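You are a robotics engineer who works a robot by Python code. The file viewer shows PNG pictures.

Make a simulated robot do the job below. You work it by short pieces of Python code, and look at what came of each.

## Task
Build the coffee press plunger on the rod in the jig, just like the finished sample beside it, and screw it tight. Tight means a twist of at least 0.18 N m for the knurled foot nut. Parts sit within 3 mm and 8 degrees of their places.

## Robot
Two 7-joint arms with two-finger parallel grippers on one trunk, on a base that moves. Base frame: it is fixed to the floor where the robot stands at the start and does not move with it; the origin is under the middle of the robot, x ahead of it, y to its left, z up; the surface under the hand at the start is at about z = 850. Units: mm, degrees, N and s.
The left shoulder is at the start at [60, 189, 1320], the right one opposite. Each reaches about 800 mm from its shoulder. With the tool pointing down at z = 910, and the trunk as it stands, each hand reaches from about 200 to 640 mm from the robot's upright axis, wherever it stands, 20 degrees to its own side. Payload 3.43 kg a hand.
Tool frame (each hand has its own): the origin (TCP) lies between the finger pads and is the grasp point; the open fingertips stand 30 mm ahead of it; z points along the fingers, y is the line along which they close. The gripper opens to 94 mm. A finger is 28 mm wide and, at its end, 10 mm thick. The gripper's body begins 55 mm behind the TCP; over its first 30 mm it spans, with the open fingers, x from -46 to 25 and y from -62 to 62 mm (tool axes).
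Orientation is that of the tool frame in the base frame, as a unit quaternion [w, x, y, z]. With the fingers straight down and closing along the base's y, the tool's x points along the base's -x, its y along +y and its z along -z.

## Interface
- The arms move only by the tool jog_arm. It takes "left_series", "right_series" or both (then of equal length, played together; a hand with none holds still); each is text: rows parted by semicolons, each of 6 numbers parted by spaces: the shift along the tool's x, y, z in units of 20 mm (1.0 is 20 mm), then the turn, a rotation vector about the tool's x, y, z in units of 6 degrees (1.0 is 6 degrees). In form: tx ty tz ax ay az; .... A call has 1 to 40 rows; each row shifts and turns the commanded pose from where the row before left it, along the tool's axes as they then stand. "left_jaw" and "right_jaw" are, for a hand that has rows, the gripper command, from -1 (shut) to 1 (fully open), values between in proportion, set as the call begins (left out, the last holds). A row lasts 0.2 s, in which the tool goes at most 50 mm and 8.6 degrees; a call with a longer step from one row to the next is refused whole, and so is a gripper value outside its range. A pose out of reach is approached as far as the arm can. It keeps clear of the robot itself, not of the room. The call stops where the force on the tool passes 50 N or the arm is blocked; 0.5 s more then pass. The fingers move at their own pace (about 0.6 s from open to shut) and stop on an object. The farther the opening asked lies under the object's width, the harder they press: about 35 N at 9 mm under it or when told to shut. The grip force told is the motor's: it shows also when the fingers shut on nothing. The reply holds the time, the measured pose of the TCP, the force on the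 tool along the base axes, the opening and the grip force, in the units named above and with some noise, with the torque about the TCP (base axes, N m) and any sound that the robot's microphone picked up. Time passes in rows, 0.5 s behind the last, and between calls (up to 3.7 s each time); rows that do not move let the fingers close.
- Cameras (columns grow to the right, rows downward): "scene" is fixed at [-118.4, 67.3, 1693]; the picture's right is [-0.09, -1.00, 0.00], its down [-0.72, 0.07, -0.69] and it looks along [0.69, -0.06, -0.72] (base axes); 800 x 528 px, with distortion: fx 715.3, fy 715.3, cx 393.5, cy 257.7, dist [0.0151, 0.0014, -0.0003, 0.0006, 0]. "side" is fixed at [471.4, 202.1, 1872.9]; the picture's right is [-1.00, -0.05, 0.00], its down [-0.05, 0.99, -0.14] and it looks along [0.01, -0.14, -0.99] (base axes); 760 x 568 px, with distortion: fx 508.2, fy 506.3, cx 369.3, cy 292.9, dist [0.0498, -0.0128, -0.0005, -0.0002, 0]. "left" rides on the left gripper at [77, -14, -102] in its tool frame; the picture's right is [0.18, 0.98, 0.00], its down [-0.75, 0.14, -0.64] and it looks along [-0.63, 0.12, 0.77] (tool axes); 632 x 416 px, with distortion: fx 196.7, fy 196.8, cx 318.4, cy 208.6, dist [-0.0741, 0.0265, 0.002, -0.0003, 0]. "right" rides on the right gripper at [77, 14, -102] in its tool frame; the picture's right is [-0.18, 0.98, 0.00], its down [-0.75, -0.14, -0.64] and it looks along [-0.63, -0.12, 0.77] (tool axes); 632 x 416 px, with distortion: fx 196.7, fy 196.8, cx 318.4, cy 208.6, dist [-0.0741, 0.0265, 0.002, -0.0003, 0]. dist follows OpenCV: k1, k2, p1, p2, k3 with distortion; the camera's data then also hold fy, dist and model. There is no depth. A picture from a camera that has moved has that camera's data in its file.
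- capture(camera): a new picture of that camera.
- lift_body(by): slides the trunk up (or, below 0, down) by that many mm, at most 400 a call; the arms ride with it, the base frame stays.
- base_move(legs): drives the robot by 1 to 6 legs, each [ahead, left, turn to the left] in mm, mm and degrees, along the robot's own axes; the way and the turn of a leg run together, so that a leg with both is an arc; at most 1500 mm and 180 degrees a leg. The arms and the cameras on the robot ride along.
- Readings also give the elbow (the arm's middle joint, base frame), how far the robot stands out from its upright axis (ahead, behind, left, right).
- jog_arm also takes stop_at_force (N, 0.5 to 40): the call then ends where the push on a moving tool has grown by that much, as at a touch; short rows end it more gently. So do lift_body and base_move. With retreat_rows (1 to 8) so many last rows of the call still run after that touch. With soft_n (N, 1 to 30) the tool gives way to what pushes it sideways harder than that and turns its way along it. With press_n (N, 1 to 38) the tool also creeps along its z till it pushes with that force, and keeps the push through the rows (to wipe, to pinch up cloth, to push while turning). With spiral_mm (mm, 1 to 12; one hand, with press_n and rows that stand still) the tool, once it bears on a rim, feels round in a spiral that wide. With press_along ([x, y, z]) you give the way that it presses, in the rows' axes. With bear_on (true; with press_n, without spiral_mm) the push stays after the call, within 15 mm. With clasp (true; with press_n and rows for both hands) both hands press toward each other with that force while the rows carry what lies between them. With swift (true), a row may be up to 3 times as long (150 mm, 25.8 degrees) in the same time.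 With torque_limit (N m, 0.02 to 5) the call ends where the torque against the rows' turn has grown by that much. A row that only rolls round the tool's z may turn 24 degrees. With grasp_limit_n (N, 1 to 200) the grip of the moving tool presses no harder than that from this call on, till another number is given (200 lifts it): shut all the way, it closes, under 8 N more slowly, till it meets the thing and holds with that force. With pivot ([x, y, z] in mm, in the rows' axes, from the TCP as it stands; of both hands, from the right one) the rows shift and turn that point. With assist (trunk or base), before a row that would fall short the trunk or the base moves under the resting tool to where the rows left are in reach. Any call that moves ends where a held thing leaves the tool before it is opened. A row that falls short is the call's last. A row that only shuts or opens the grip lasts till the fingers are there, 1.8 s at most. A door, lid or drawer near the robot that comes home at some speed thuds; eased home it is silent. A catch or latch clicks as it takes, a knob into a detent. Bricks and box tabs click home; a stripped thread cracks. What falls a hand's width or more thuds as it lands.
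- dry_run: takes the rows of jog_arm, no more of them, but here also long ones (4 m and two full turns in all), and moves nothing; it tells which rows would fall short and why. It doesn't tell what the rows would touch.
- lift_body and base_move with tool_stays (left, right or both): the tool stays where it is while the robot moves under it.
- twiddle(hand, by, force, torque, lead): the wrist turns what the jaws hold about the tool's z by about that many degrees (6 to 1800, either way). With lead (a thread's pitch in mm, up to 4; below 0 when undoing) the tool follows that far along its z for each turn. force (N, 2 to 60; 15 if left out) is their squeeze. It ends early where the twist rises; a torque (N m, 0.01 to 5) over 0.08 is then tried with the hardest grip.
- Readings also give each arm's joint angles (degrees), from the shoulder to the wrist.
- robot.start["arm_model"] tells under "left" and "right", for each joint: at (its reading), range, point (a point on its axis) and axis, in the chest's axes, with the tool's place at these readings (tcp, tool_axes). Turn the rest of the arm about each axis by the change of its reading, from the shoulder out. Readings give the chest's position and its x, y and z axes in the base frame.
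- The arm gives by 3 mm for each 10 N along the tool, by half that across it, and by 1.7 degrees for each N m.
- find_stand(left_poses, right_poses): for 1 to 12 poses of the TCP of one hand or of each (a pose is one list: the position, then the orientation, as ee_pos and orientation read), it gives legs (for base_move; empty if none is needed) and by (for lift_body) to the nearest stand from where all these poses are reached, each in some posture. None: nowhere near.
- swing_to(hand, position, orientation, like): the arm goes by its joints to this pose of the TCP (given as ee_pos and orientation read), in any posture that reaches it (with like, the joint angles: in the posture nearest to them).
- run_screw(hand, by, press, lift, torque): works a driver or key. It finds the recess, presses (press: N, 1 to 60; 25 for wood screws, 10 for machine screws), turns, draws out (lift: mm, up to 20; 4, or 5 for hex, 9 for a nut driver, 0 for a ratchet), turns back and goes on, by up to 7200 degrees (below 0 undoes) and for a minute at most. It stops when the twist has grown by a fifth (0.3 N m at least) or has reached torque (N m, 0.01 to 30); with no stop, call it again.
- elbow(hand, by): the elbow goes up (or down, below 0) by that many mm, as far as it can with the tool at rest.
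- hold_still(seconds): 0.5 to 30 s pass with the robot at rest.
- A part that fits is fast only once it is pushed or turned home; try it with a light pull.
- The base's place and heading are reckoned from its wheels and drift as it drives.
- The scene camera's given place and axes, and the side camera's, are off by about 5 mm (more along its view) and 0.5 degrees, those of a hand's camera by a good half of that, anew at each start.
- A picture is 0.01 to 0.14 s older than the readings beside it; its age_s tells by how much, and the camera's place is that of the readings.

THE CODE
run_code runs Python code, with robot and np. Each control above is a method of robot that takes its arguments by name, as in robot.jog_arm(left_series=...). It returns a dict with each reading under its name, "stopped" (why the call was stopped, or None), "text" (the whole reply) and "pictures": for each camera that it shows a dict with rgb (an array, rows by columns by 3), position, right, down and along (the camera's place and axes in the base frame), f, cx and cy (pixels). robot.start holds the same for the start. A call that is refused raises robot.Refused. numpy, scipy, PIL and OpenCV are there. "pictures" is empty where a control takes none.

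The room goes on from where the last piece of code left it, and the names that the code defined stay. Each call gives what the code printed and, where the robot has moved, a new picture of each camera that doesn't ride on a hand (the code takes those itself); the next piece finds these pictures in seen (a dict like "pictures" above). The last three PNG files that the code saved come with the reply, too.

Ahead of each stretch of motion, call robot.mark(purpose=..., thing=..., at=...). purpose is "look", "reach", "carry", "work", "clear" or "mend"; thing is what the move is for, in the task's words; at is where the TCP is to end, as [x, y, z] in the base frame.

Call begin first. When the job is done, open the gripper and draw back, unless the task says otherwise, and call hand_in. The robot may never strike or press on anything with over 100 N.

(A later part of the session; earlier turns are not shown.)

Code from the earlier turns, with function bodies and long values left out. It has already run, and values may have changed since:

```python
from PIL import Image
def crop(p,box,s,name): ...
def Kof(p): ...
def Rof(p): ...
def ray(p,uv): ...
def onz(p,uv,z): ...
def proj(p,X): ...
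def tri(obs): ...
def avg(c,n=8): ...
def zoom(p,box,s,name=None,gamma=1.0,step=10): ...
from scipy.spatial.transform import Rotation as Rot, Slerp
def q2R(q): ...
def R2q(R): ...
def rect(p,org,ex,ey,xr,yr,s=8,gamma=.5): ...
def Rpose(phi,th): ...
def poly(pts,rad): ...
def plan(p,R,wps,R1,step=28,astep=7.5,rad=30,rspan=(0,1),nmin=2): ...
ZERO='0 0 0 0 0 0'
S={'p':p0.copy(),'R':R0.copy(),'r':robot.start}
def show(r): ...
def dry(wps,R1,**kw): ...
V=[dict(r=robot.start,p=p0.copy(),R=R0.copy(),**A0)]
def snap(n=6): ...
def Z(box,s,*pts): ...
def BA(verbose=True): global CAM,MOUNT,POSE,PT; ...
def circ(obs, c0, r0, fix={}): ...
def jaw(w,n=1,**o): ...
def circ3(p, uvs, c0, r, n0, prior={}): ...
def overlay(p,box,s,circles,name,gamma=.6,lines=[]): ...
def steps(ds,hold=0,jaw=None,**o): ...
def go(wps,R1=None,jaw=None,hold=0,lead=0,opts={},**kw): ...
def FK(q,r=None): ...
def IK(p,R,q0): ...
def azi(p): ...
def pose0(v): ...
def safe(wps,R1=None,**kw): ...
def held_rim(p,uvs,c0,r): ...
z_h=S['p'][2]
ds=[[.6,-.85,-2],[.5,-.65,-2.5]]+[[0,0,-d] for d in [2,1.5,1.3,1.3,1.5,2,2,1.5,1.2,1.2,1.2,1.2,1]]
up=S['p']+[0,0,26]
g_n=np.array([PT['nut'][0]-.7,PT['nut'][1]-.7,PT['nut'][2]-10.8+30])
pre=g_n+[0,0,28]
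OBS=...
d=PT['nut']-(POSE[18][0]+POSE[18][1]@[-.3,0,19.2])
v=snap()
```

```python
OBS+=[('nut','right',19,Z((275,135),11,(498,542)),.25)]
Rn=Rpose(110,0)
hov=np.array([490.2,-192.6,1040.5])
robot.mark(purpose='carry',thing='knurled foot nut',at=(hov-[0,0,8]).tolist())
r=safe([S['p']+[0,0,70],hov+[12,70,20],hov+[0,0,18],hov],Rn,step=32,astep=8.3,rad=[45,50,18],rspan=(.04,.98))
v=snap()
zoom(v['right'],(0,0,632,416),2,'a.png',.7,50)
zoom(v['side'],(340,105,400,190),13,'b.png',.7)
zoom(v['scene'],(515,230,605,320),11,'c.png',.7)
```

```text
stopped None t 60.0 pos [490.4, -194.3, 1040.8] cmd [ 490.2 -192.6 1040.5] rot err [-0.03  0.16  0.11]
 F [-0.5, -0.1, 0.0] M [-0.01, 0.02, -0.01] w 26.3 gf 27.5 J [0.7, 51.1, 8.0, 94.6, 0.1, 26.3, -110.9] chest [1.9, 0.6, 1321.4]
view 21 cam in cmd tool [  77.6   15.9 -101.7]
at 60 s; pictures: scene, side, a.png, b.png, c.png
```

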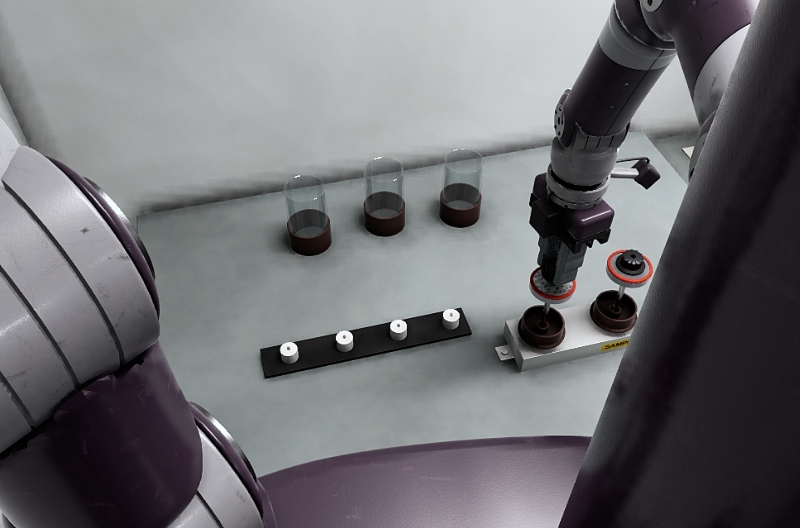

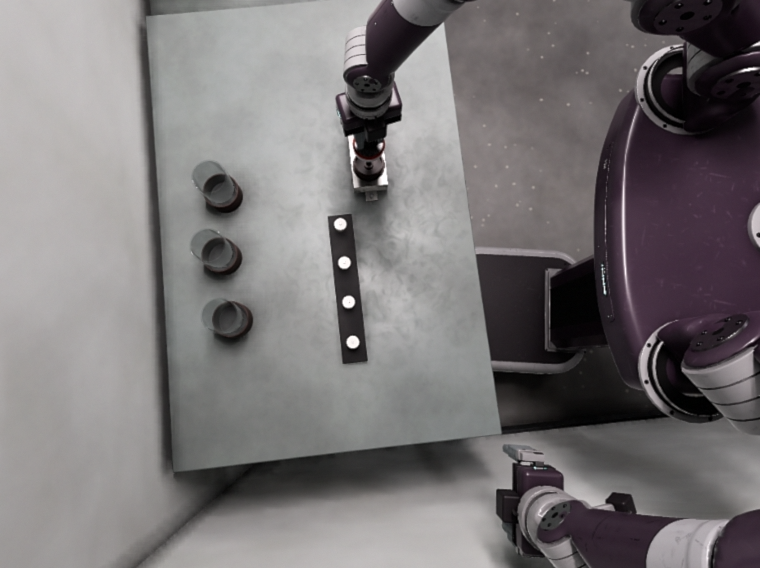

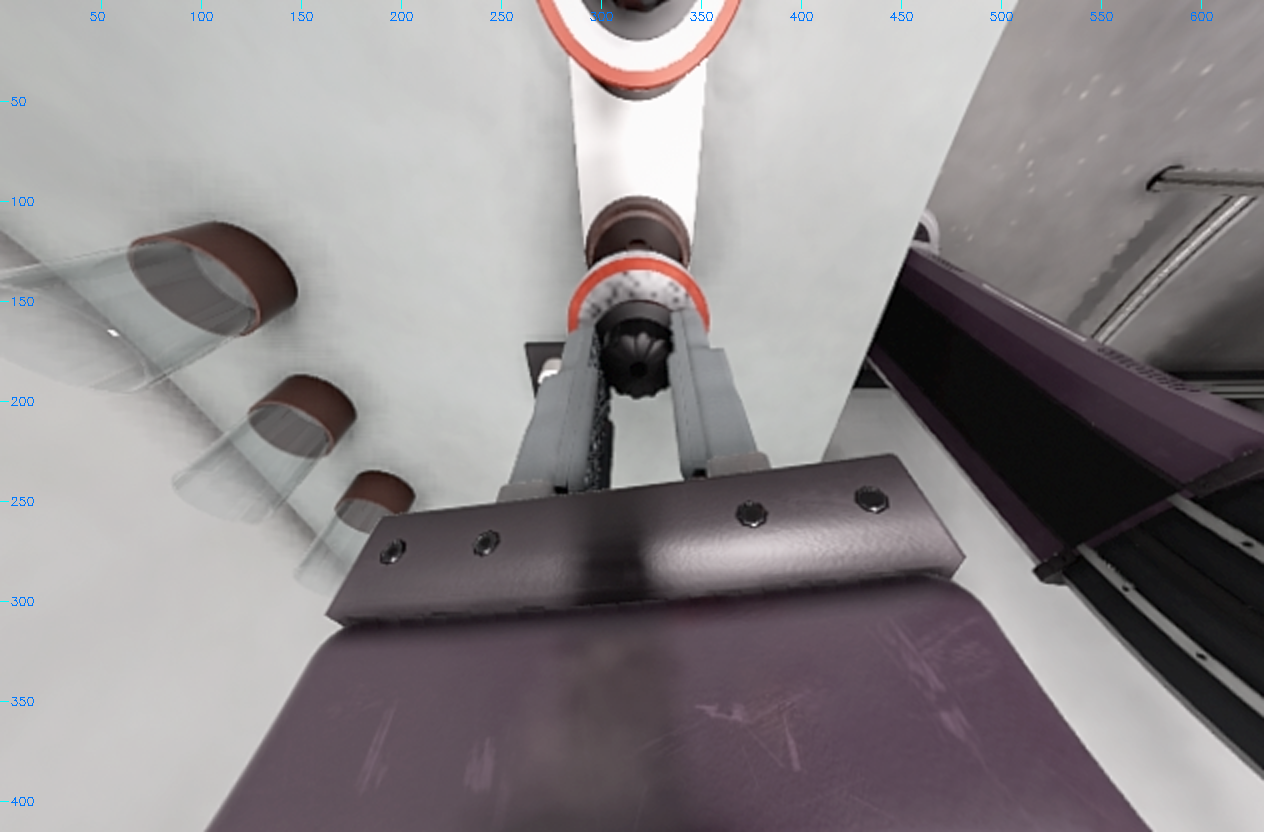

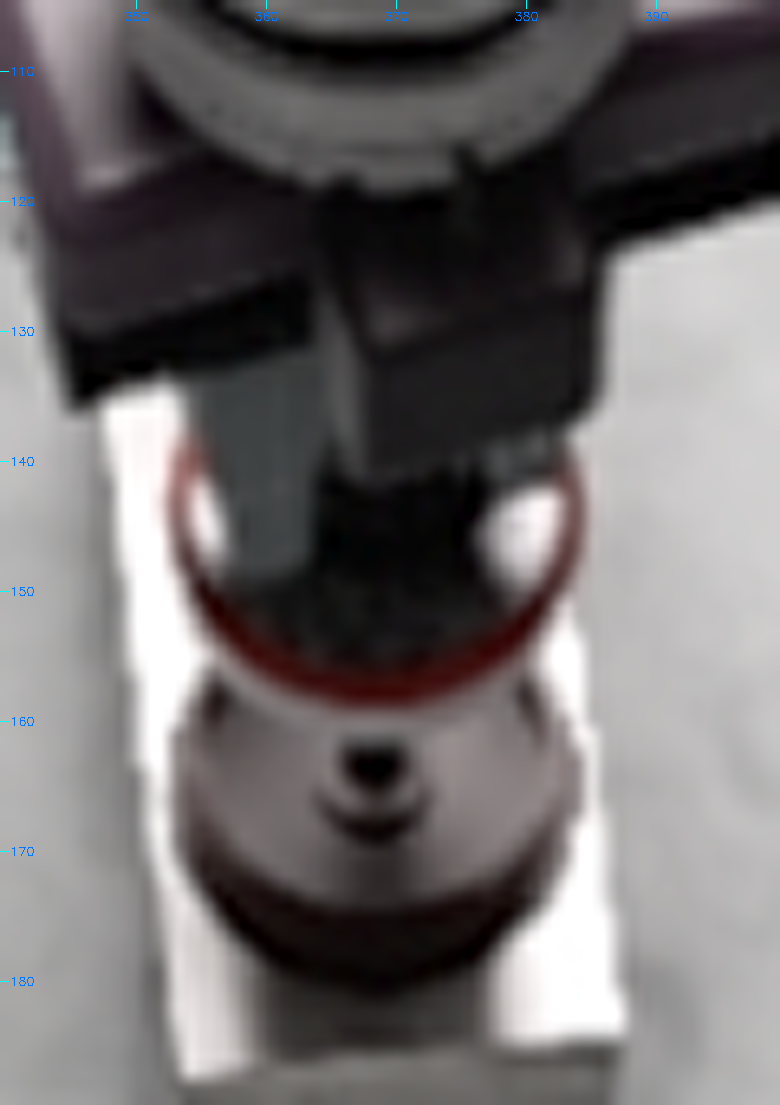

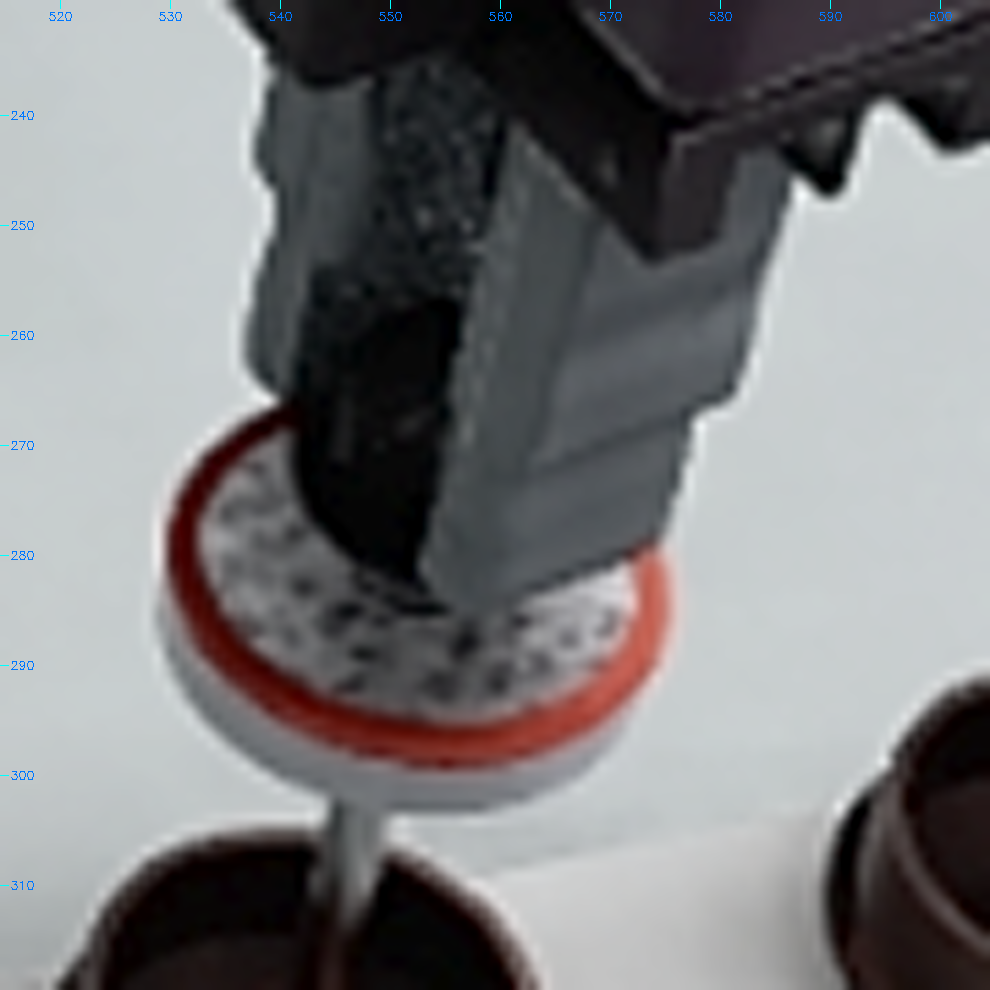

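```python
BA(False)
nt=POSE[19][1].T@(PT['nut']-POSE[19][0]);print('nut in tool at pick',nt)
pp,R=POSE[21];print('true-cmd',pp-S['p'])
h=pp+R@(nt+[-.3,-.5,0]);print('nut top',h,'tip',PT['tip'])
sh=PT['shoulder']
overlay(CAM['right',21],(275,110,365,205),12,[(h,3.3),(h-[0,0,14.5],19),(sh+[0,0,11],29.7),(sh,29)],'a.png',.55)
overlay(CAM['scene',21],(520,245,585,310),14,[(h-[0,0,14.5],19),(h-[0,0,17],19),(sh+[0,0,11],29.7),(sh,29)],'b.png',.55)
L=PT['snut']
overlay(CAM['scene',21],(598,235,663,300),14,[(L-[0,0,14.5],19),(L-[0,0,17],19),(L-[0,0,19.5],29.7),(L-[0,0,30.5],29)],'c.png',.55)
```

```text
cost 55.3 n 203 mount [-1.11 -0.14  3.43 -0.09  0.37 -0.2 ] scene [-0.66 -3.4  -8.57 -0.31  0.26 -0.3 ] side [-3.85  5.29 -2.7  -0.03 -0.08 -0.18]
  big ((14, 39, 30), 'right', 1) [-1.  0.]
  big ((14, 47, 30), 'right', 0) [-0.9  0.4]
nut in tool at pick [ 0.55736893  0.60940928 18.38278427]
true-cmd [-0.21000692 -1.21424069 -0.05046924]
nut top [ 489.94942327 -194.09153515 1022.06675544] tip [ 490.34453584 -192.61991659  998.21485973]
at 60 s; pictures: a.png, b.png, c.png
```

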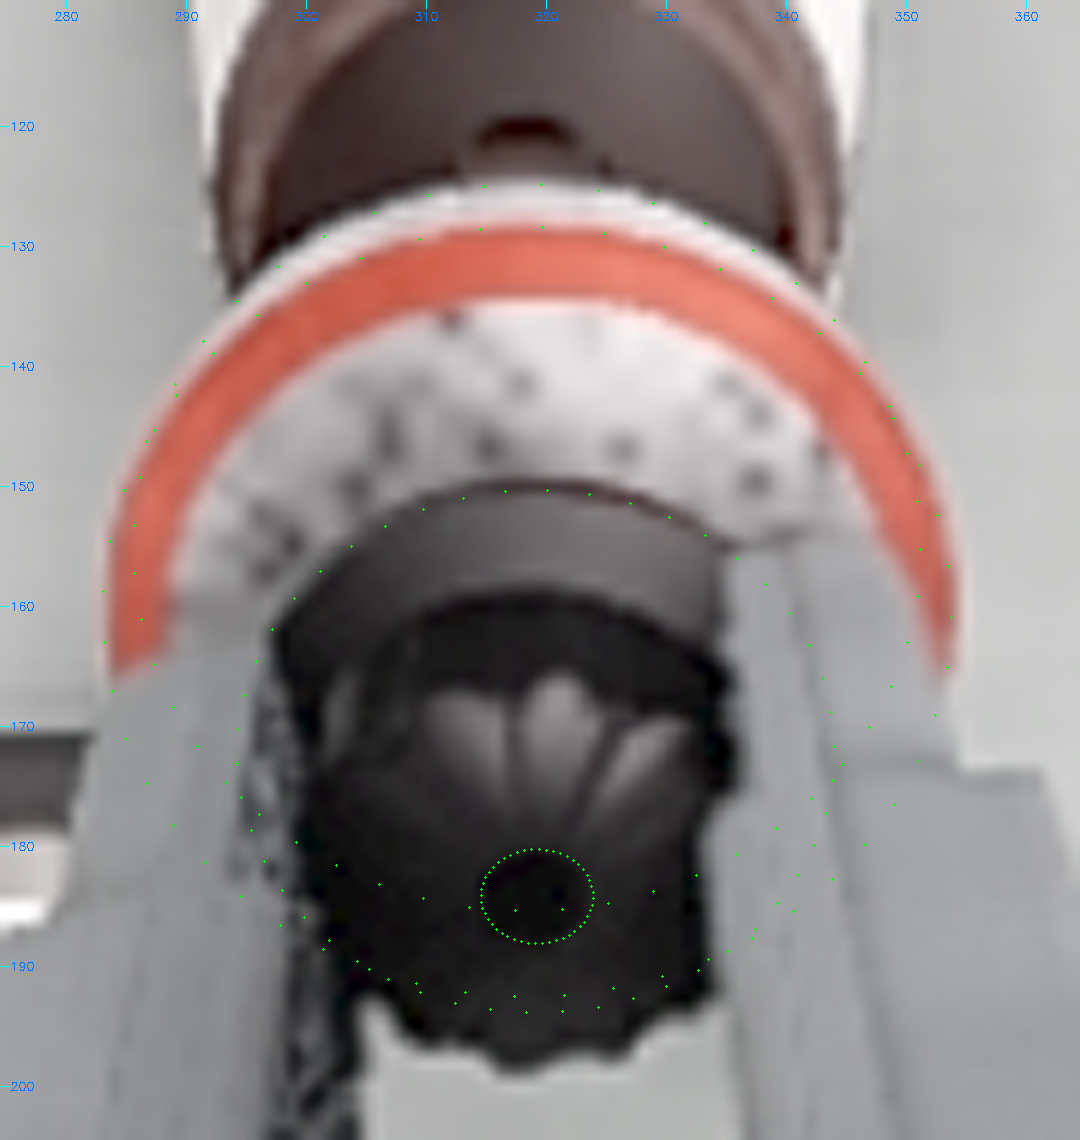

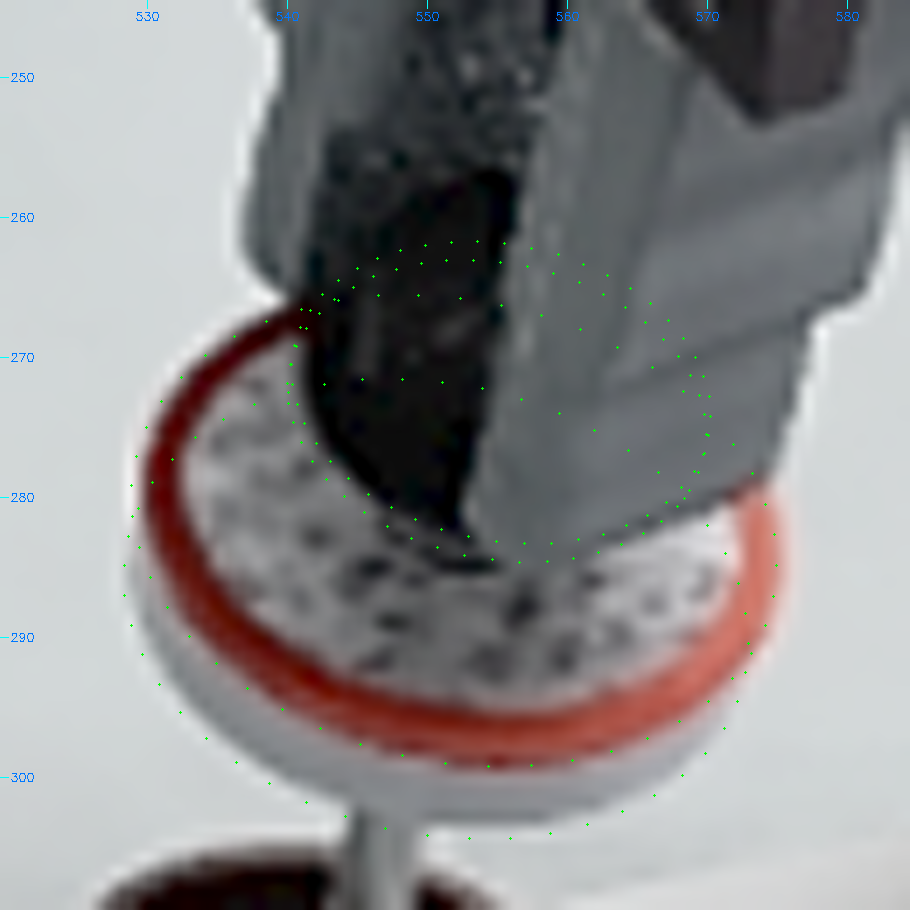

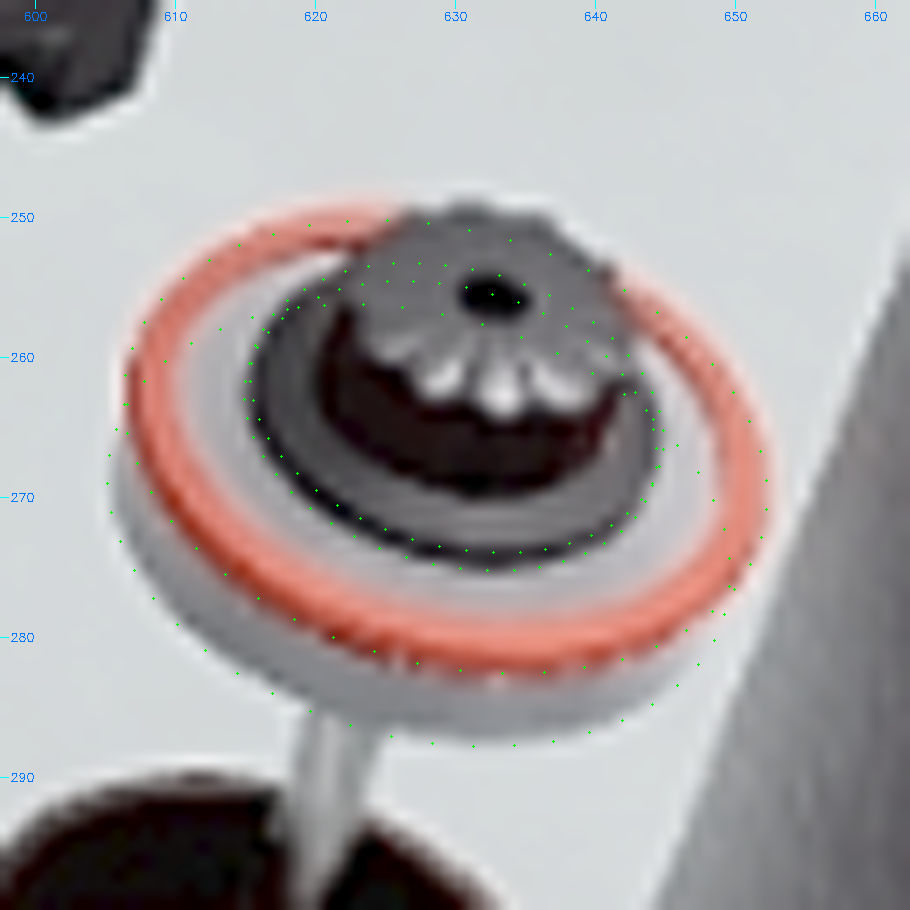

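```python
z_h=S['p'][2]
ds=[[.1,.8,-1.8],[.05,.6,-2]]+[[0,0,-d] for d in [1.5,1.2,1,1,1,1,1,1,1,1]]
r=steps(ds,stop_at_force=2.5)
print(np.cumsum([d[2] for d in ds]))
v=snap()
print(FK(r['right_joint angles'])[0],FK(V[21]['r']['right_joint angles'])[0])
zoom(v['right'],(275,110,365,205),11,'a.png',.55)
zoom(v['scene'],(510,235,660,325),9,'b.png',.6)
```

```text
stopped stopped in row 10 (right hand): the force on the tool changed by as much as was asked; the commanded pose now lies on the row's line, as far along as the tool got t 62.6 pos [489.7, -190.7, 1030.5] cmd [ 490.4 -191.2 1026. ] rot err [-0.19  0.13  0.11]
 F [0.8, 0.5, -1.0] M [-0.03, 0.03, -0.02] w 26.3 gf 28.0 J [0.3, 52.6, 8.4, 93.8, -0.3, 25.4, -110.1] chest [1.8, 0.5, 1321.4]
time: 62.6
left_ee_pos: [252.6, 366.7, 1135.4]
left_orientation: [-0.001, -0.001, 1.0, -0.001]
left_force: [-0.9, -0.4, -0.8]
left_moment: [0.0, -0.03, 0.0]
left_grip_width: 93.7
left_gripper_force: 0.1
left_joint angles: [42.9, 7.4, 29.3, 124.8, 0.0, 18.5, -42.9]
left_elbow: [163.6, 285.9, 1586.0]
right_ee_pos: [489.7, -190.7, 1030.5]
right_orientation: [0.002, 0.82, -0.573, 0.0]
right_force: [0.
[ -1.8  -3.8  -5.3  -6.5  -7.5  -8.5  -9.5 -10.5 -11.5 -12.5 -13.5 -14.5]
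view 22 cam in cmd tool [  78.3   15.  -105. ]
[ 488.27976181 -191.75504172 1029.45340078] [ 489.17000564 -194.13512676 1040.70983115]
at 63 s; pictures: scene, side, a.png, b.png
```

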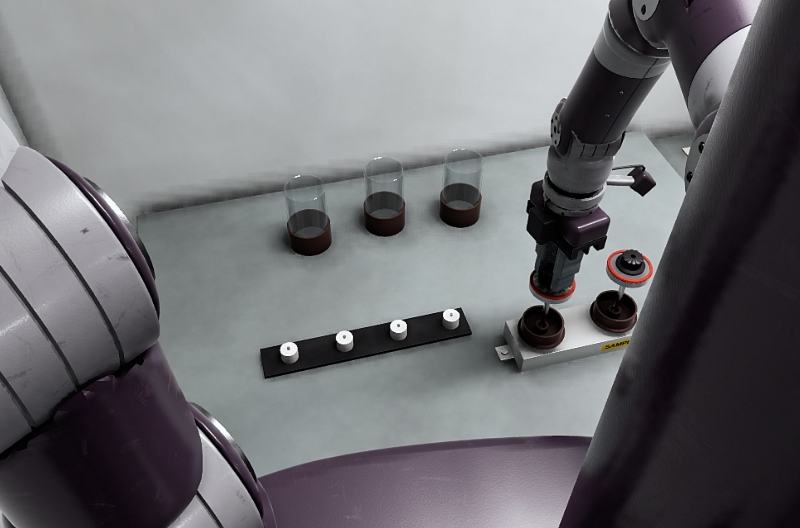

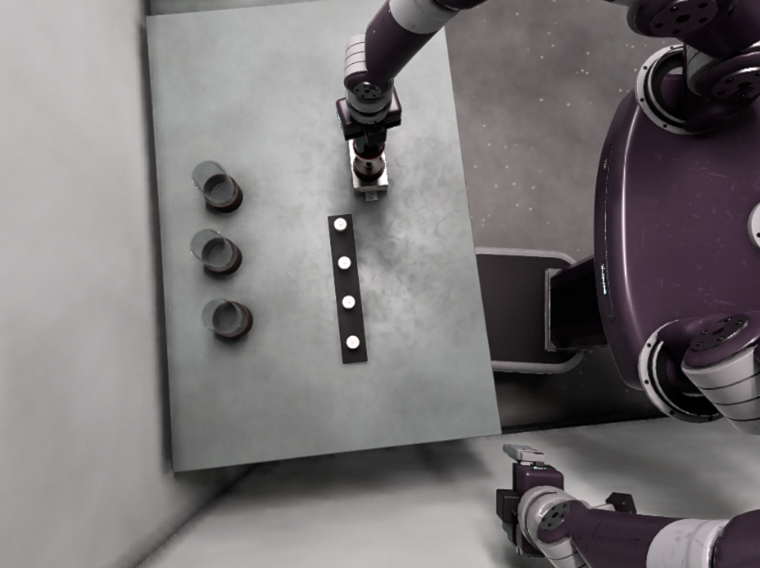

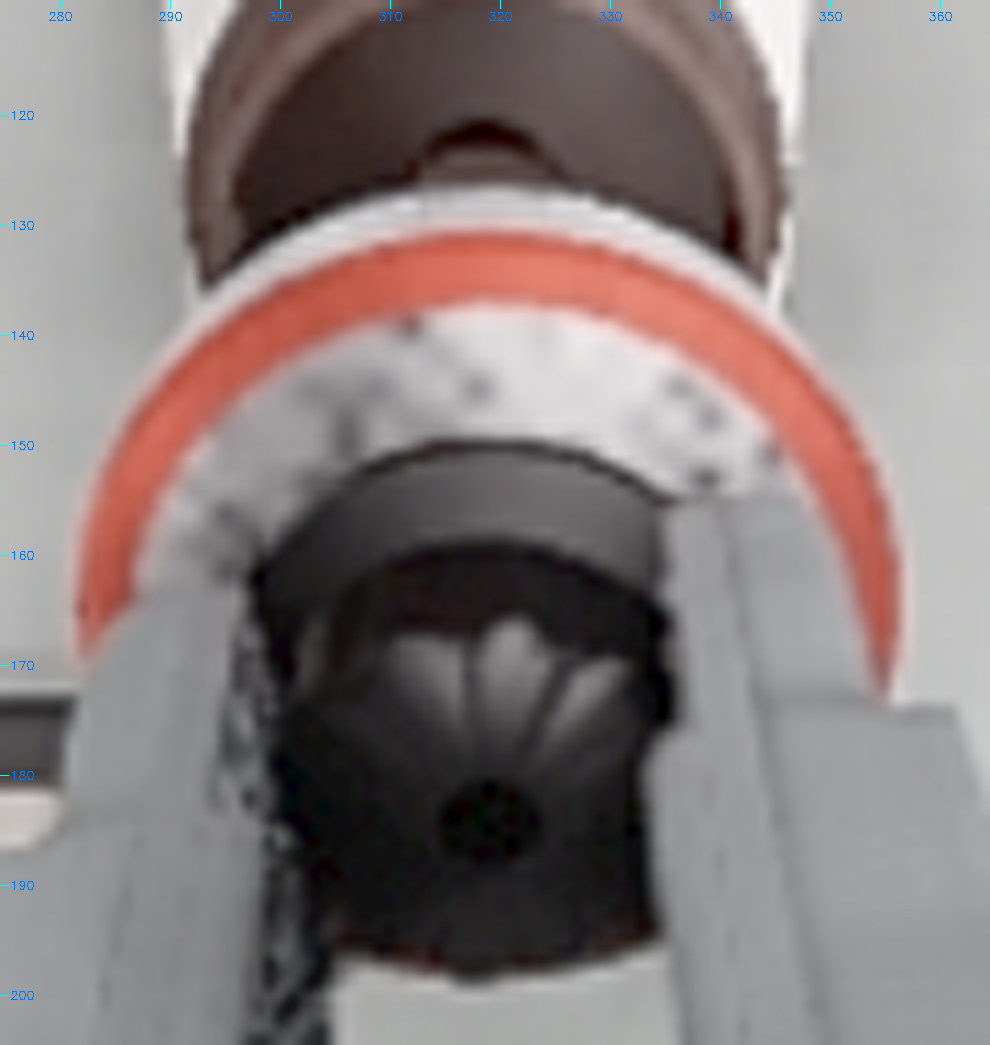

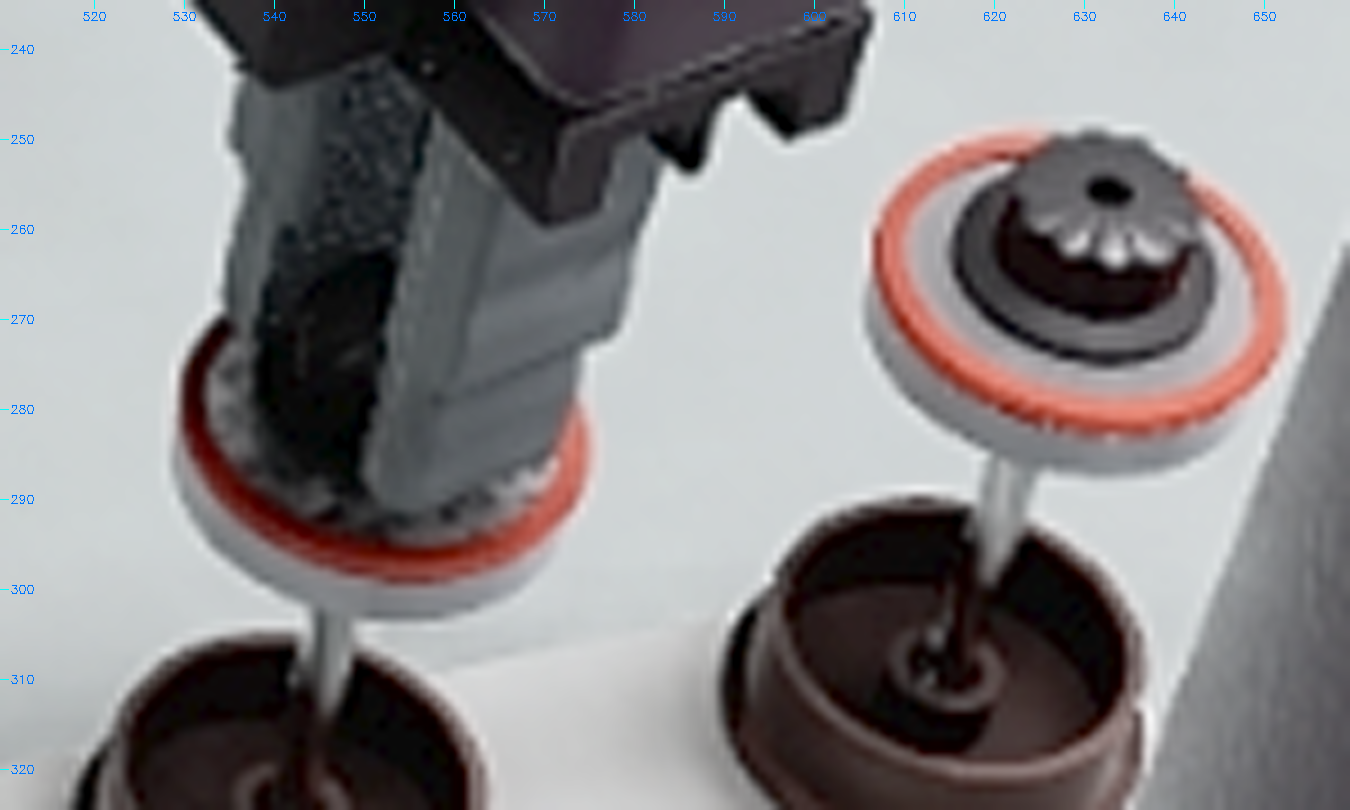

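```python
S['p'][2]=z_h-10.7; V[22]['p']=S['p'].copy()
def roll(angs,jaw=None,lead=0,hold=0,**o):
    rows=[ZERO]*lead+['0 0 0 0 0 %.4f'%(a/6) for a in angs]+[ZERO]*hold
    if jaw is not None: o['right_jaw']=float(np.clip(jaw/47-1,-1,1))
    r=robot.jog_arm(right_series='; '.join(rows),**o)
    S['R']=S['R']@Rot.from_euler('z',sum(angs),degrees=True).as_matrix(); show(r)
    print('\n'.join(l for l in r['text'].split('\n') if not l.startswith(('left_','right_','chest','trunk','robot x','stands','time'))))
    return r
robot.mark(purpose='work',thing='knurled foot nut',at=(S['p']-[0,0,3]).tolist())
r=roll([8,16]+[20]*11+[12,4],press_n=3,torque_limit=.15)
v=snap()
print(FK(r['right_joint angles'])[0])
zoom(v['right'],(275,110,365,205),11,'a.png',.55)
zoom(v['scene'],(510,235,660,325),9,'b.png',.6)
```

```text
stopped None t 66.2 pos [490.3, -193.2, 1029.8] cmd [ 490.4 -191.2 1029.8] rot err [-0.19 -0.17 -0.2 ]
 F [-0.3, -1.3, 3.4] M [-0.06, -0.05, 0.04] w 26.3 gf 27.5 J [0.3, 50.3, 13.0, 91.1, -0.5, 25.2, 150.4] chest [1.4, 0.6, 1321.4]
right joints allow a turn about the tool's z of: [20.0, -320.0]
view 23 cam in cmd tool [  76.4   15.4 -102.4]
[ 489.5116983  -191.98215823 1029.32680887]
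at 66 s; pictures: scene, side, a.png, b.png
```

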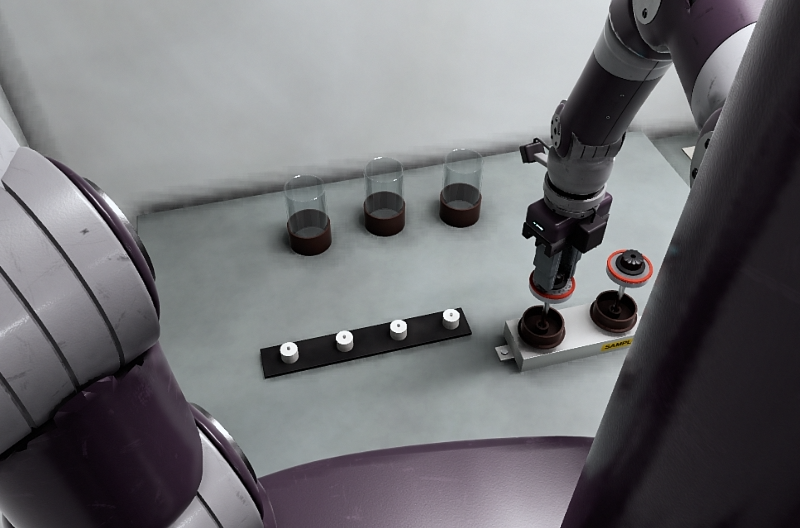

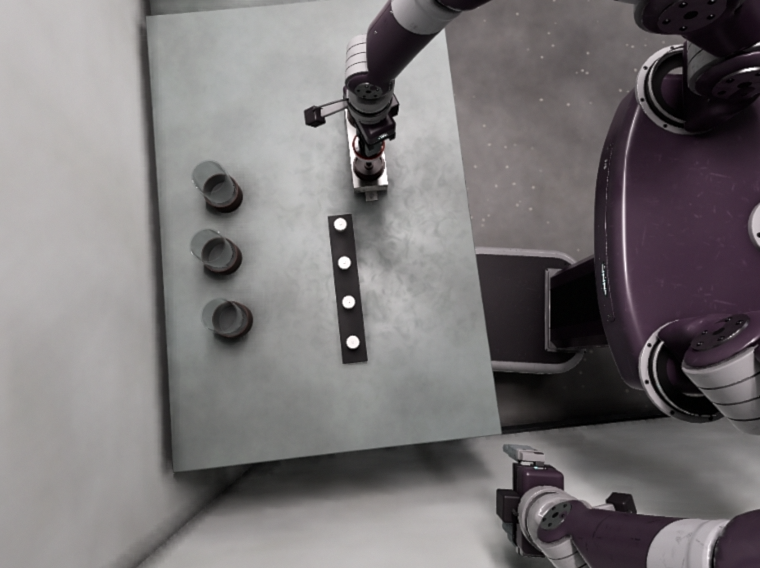

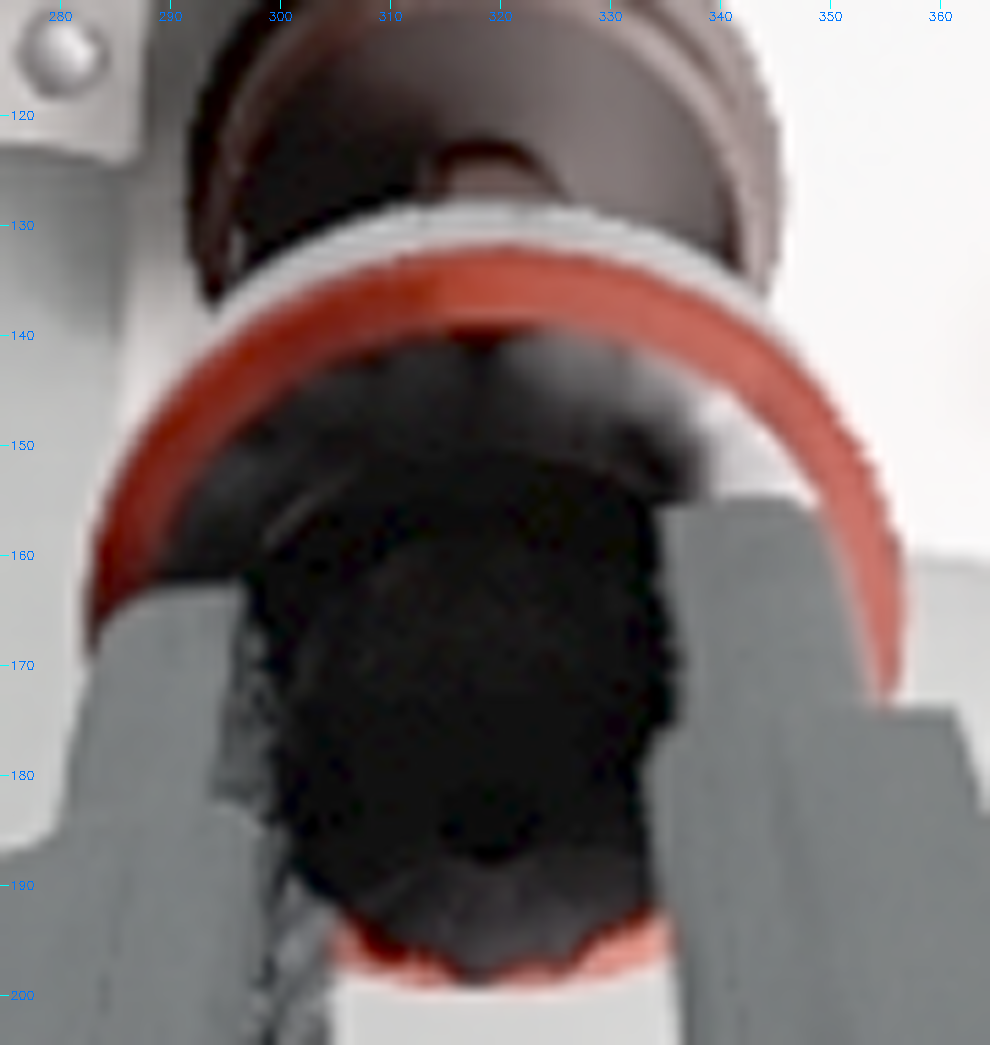

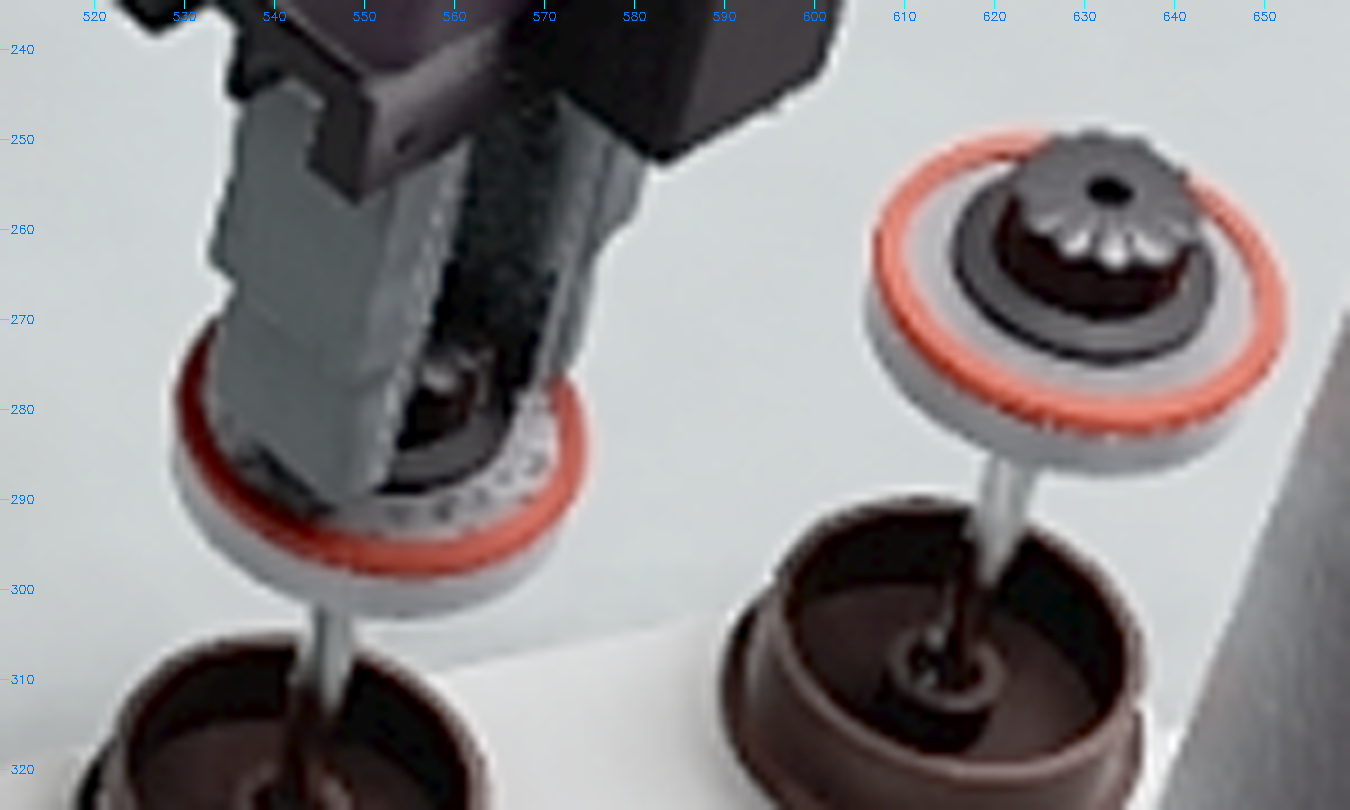

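```python
r=roll([-10,-20]+[-23]*6+[-18,-9],jaw=36,lead=1)
v=snap()
zoom(v['right'],(275,110,365,205),11,'a.png',.55)
zoom(v['scene'],(510,235,660,325),9,'b.png',.6)
print(FK(r['right_joint angles'])[0])
```

```text
stopped None t 69.1 pos [490.1, -190.5, 1029.4] cmd [ 490.4 -191.2 1029.8] rot err [-0.11 -0.04  0.18]
 F [0.8, 0.7, 2.9] M [0.03, -0.01, -0.03] w 36.0 gf 0.2 J [0.3, 49.1, 15.8, 88.9, -0.3, 26.1, -45.3] chest [1.7, 1.0, 1321.4]
right joints allow a turn about the tool's z of: [210.0, -120.0]
view 24 cam in cmd tool [  76.4   13.8 -101.9]
[ 489.93816387 -191.34480526 1028.91726141]
at 69 s; pictures: scene, side, a.png, b.png
```

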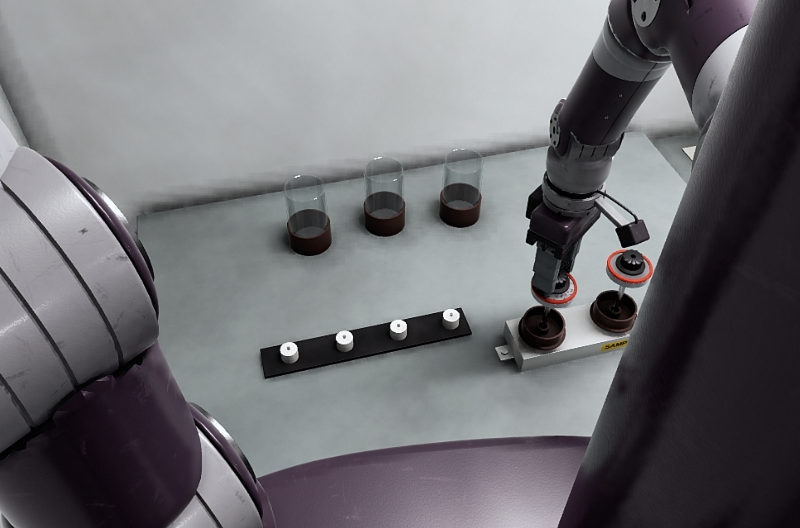

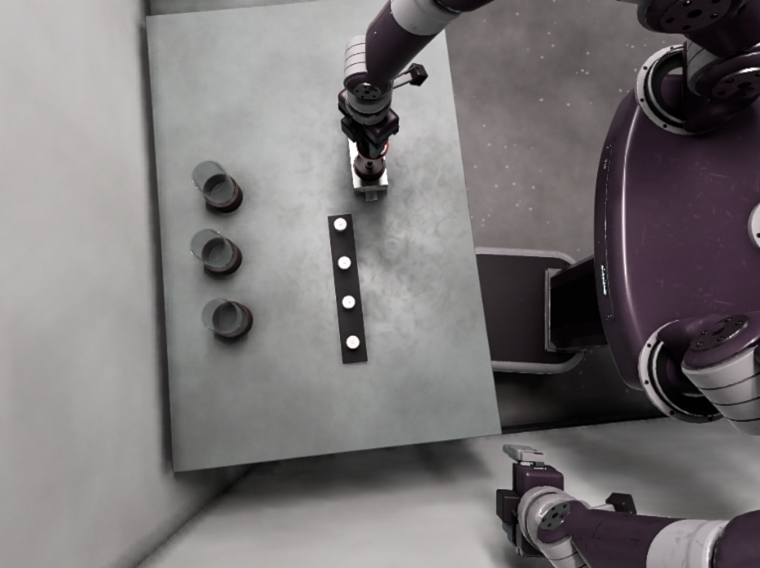

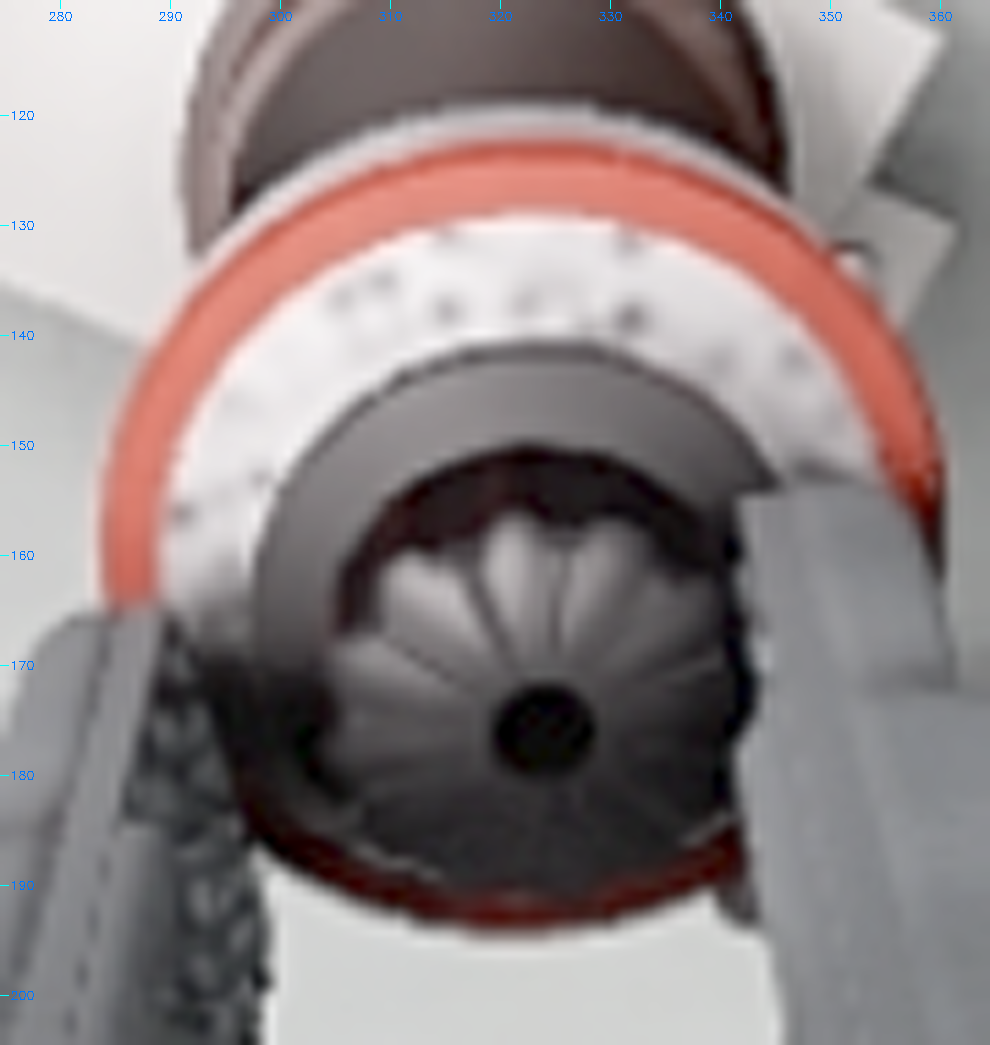

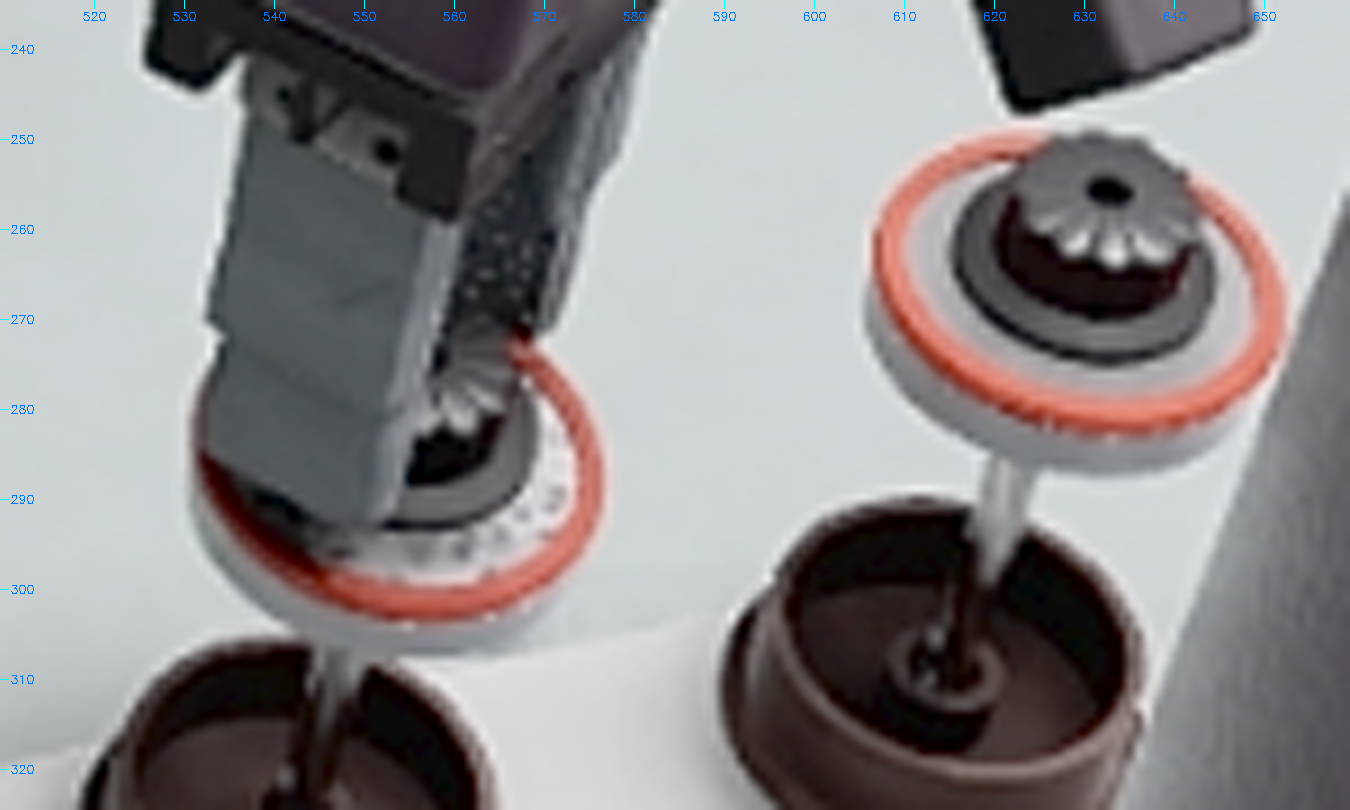

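```python
a=np.hstack([zoom(V[i]['scene'],(500,240,600,375),7,None,.6) for i in (23,24)]);Image.fromarray(a).save('a.png')
a=np.hstack([zoom(V[i]['side'],(335,110,405,200),10,None,.6) for i in (23,24)]);Image.fromarray(a).save('b.png')
BA(False)
pp,R=POSE[24];cam=CAM['right',24]
ring=Z((275,110),11,(100,530),(118,410),(185,290),(290,205),(410,153),(540,135),(670,158),(790,230),(880,330),(935,440),(945,500),(520,937),(420,925),(620,925),(330,888))
fl=Z((275,110),11,(250,600),(275,500),(340,415),(430,358),(540,340),(650,365),(730,420),(770,470))
c,n,e=circ3(cam,ring,PT['shoulder']+[0,0,11],30,np.array([0,0,1.]));print('ring',c,n,e,R.T@(c-pp))
for z in (1011,1012,1013): 
    t=onz(cam,Z((275,110),11,(544,731)),z);print(t,R.T@(t-pp))
print(pp)
```

```text
cost 55.3 n 203 mount [-1.11 -0.14  3.43 -0.09  0.37 -0.2 ] scene [-0.66 -3.4  -8.57 -0.31  0.26 -0.3 ] side [-3.85  5.29 -2.7  -0.03 -0.08 -0.18]
  big ((14, 39, 30), 'right', 1) [-1.  0.]
  big ((14, 47, 30), 'right', 0) [-0.9  0.4]
ring [ 484.74 -192.91  987.9 ] [-1.98 -4.22] 0.15 [ 5.283594    3.14527155 41.41802036]
[ 482.98202271 -192.64680254 1011.        ] [ 6.35198256  4.54134447 18.31652077]
[ 482.50554536 -193.01081696 1012.        ] [ 6.94674028  4.62103791 17.31679612]
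[ 482.02906801 -193.37483139 1013.        ] [ 7.54149801  4.70073135 16.31707148]
[ 490.66936014 -191.31496867 1029.31932004]
at 69 s; pictures: a.png, b.png
```

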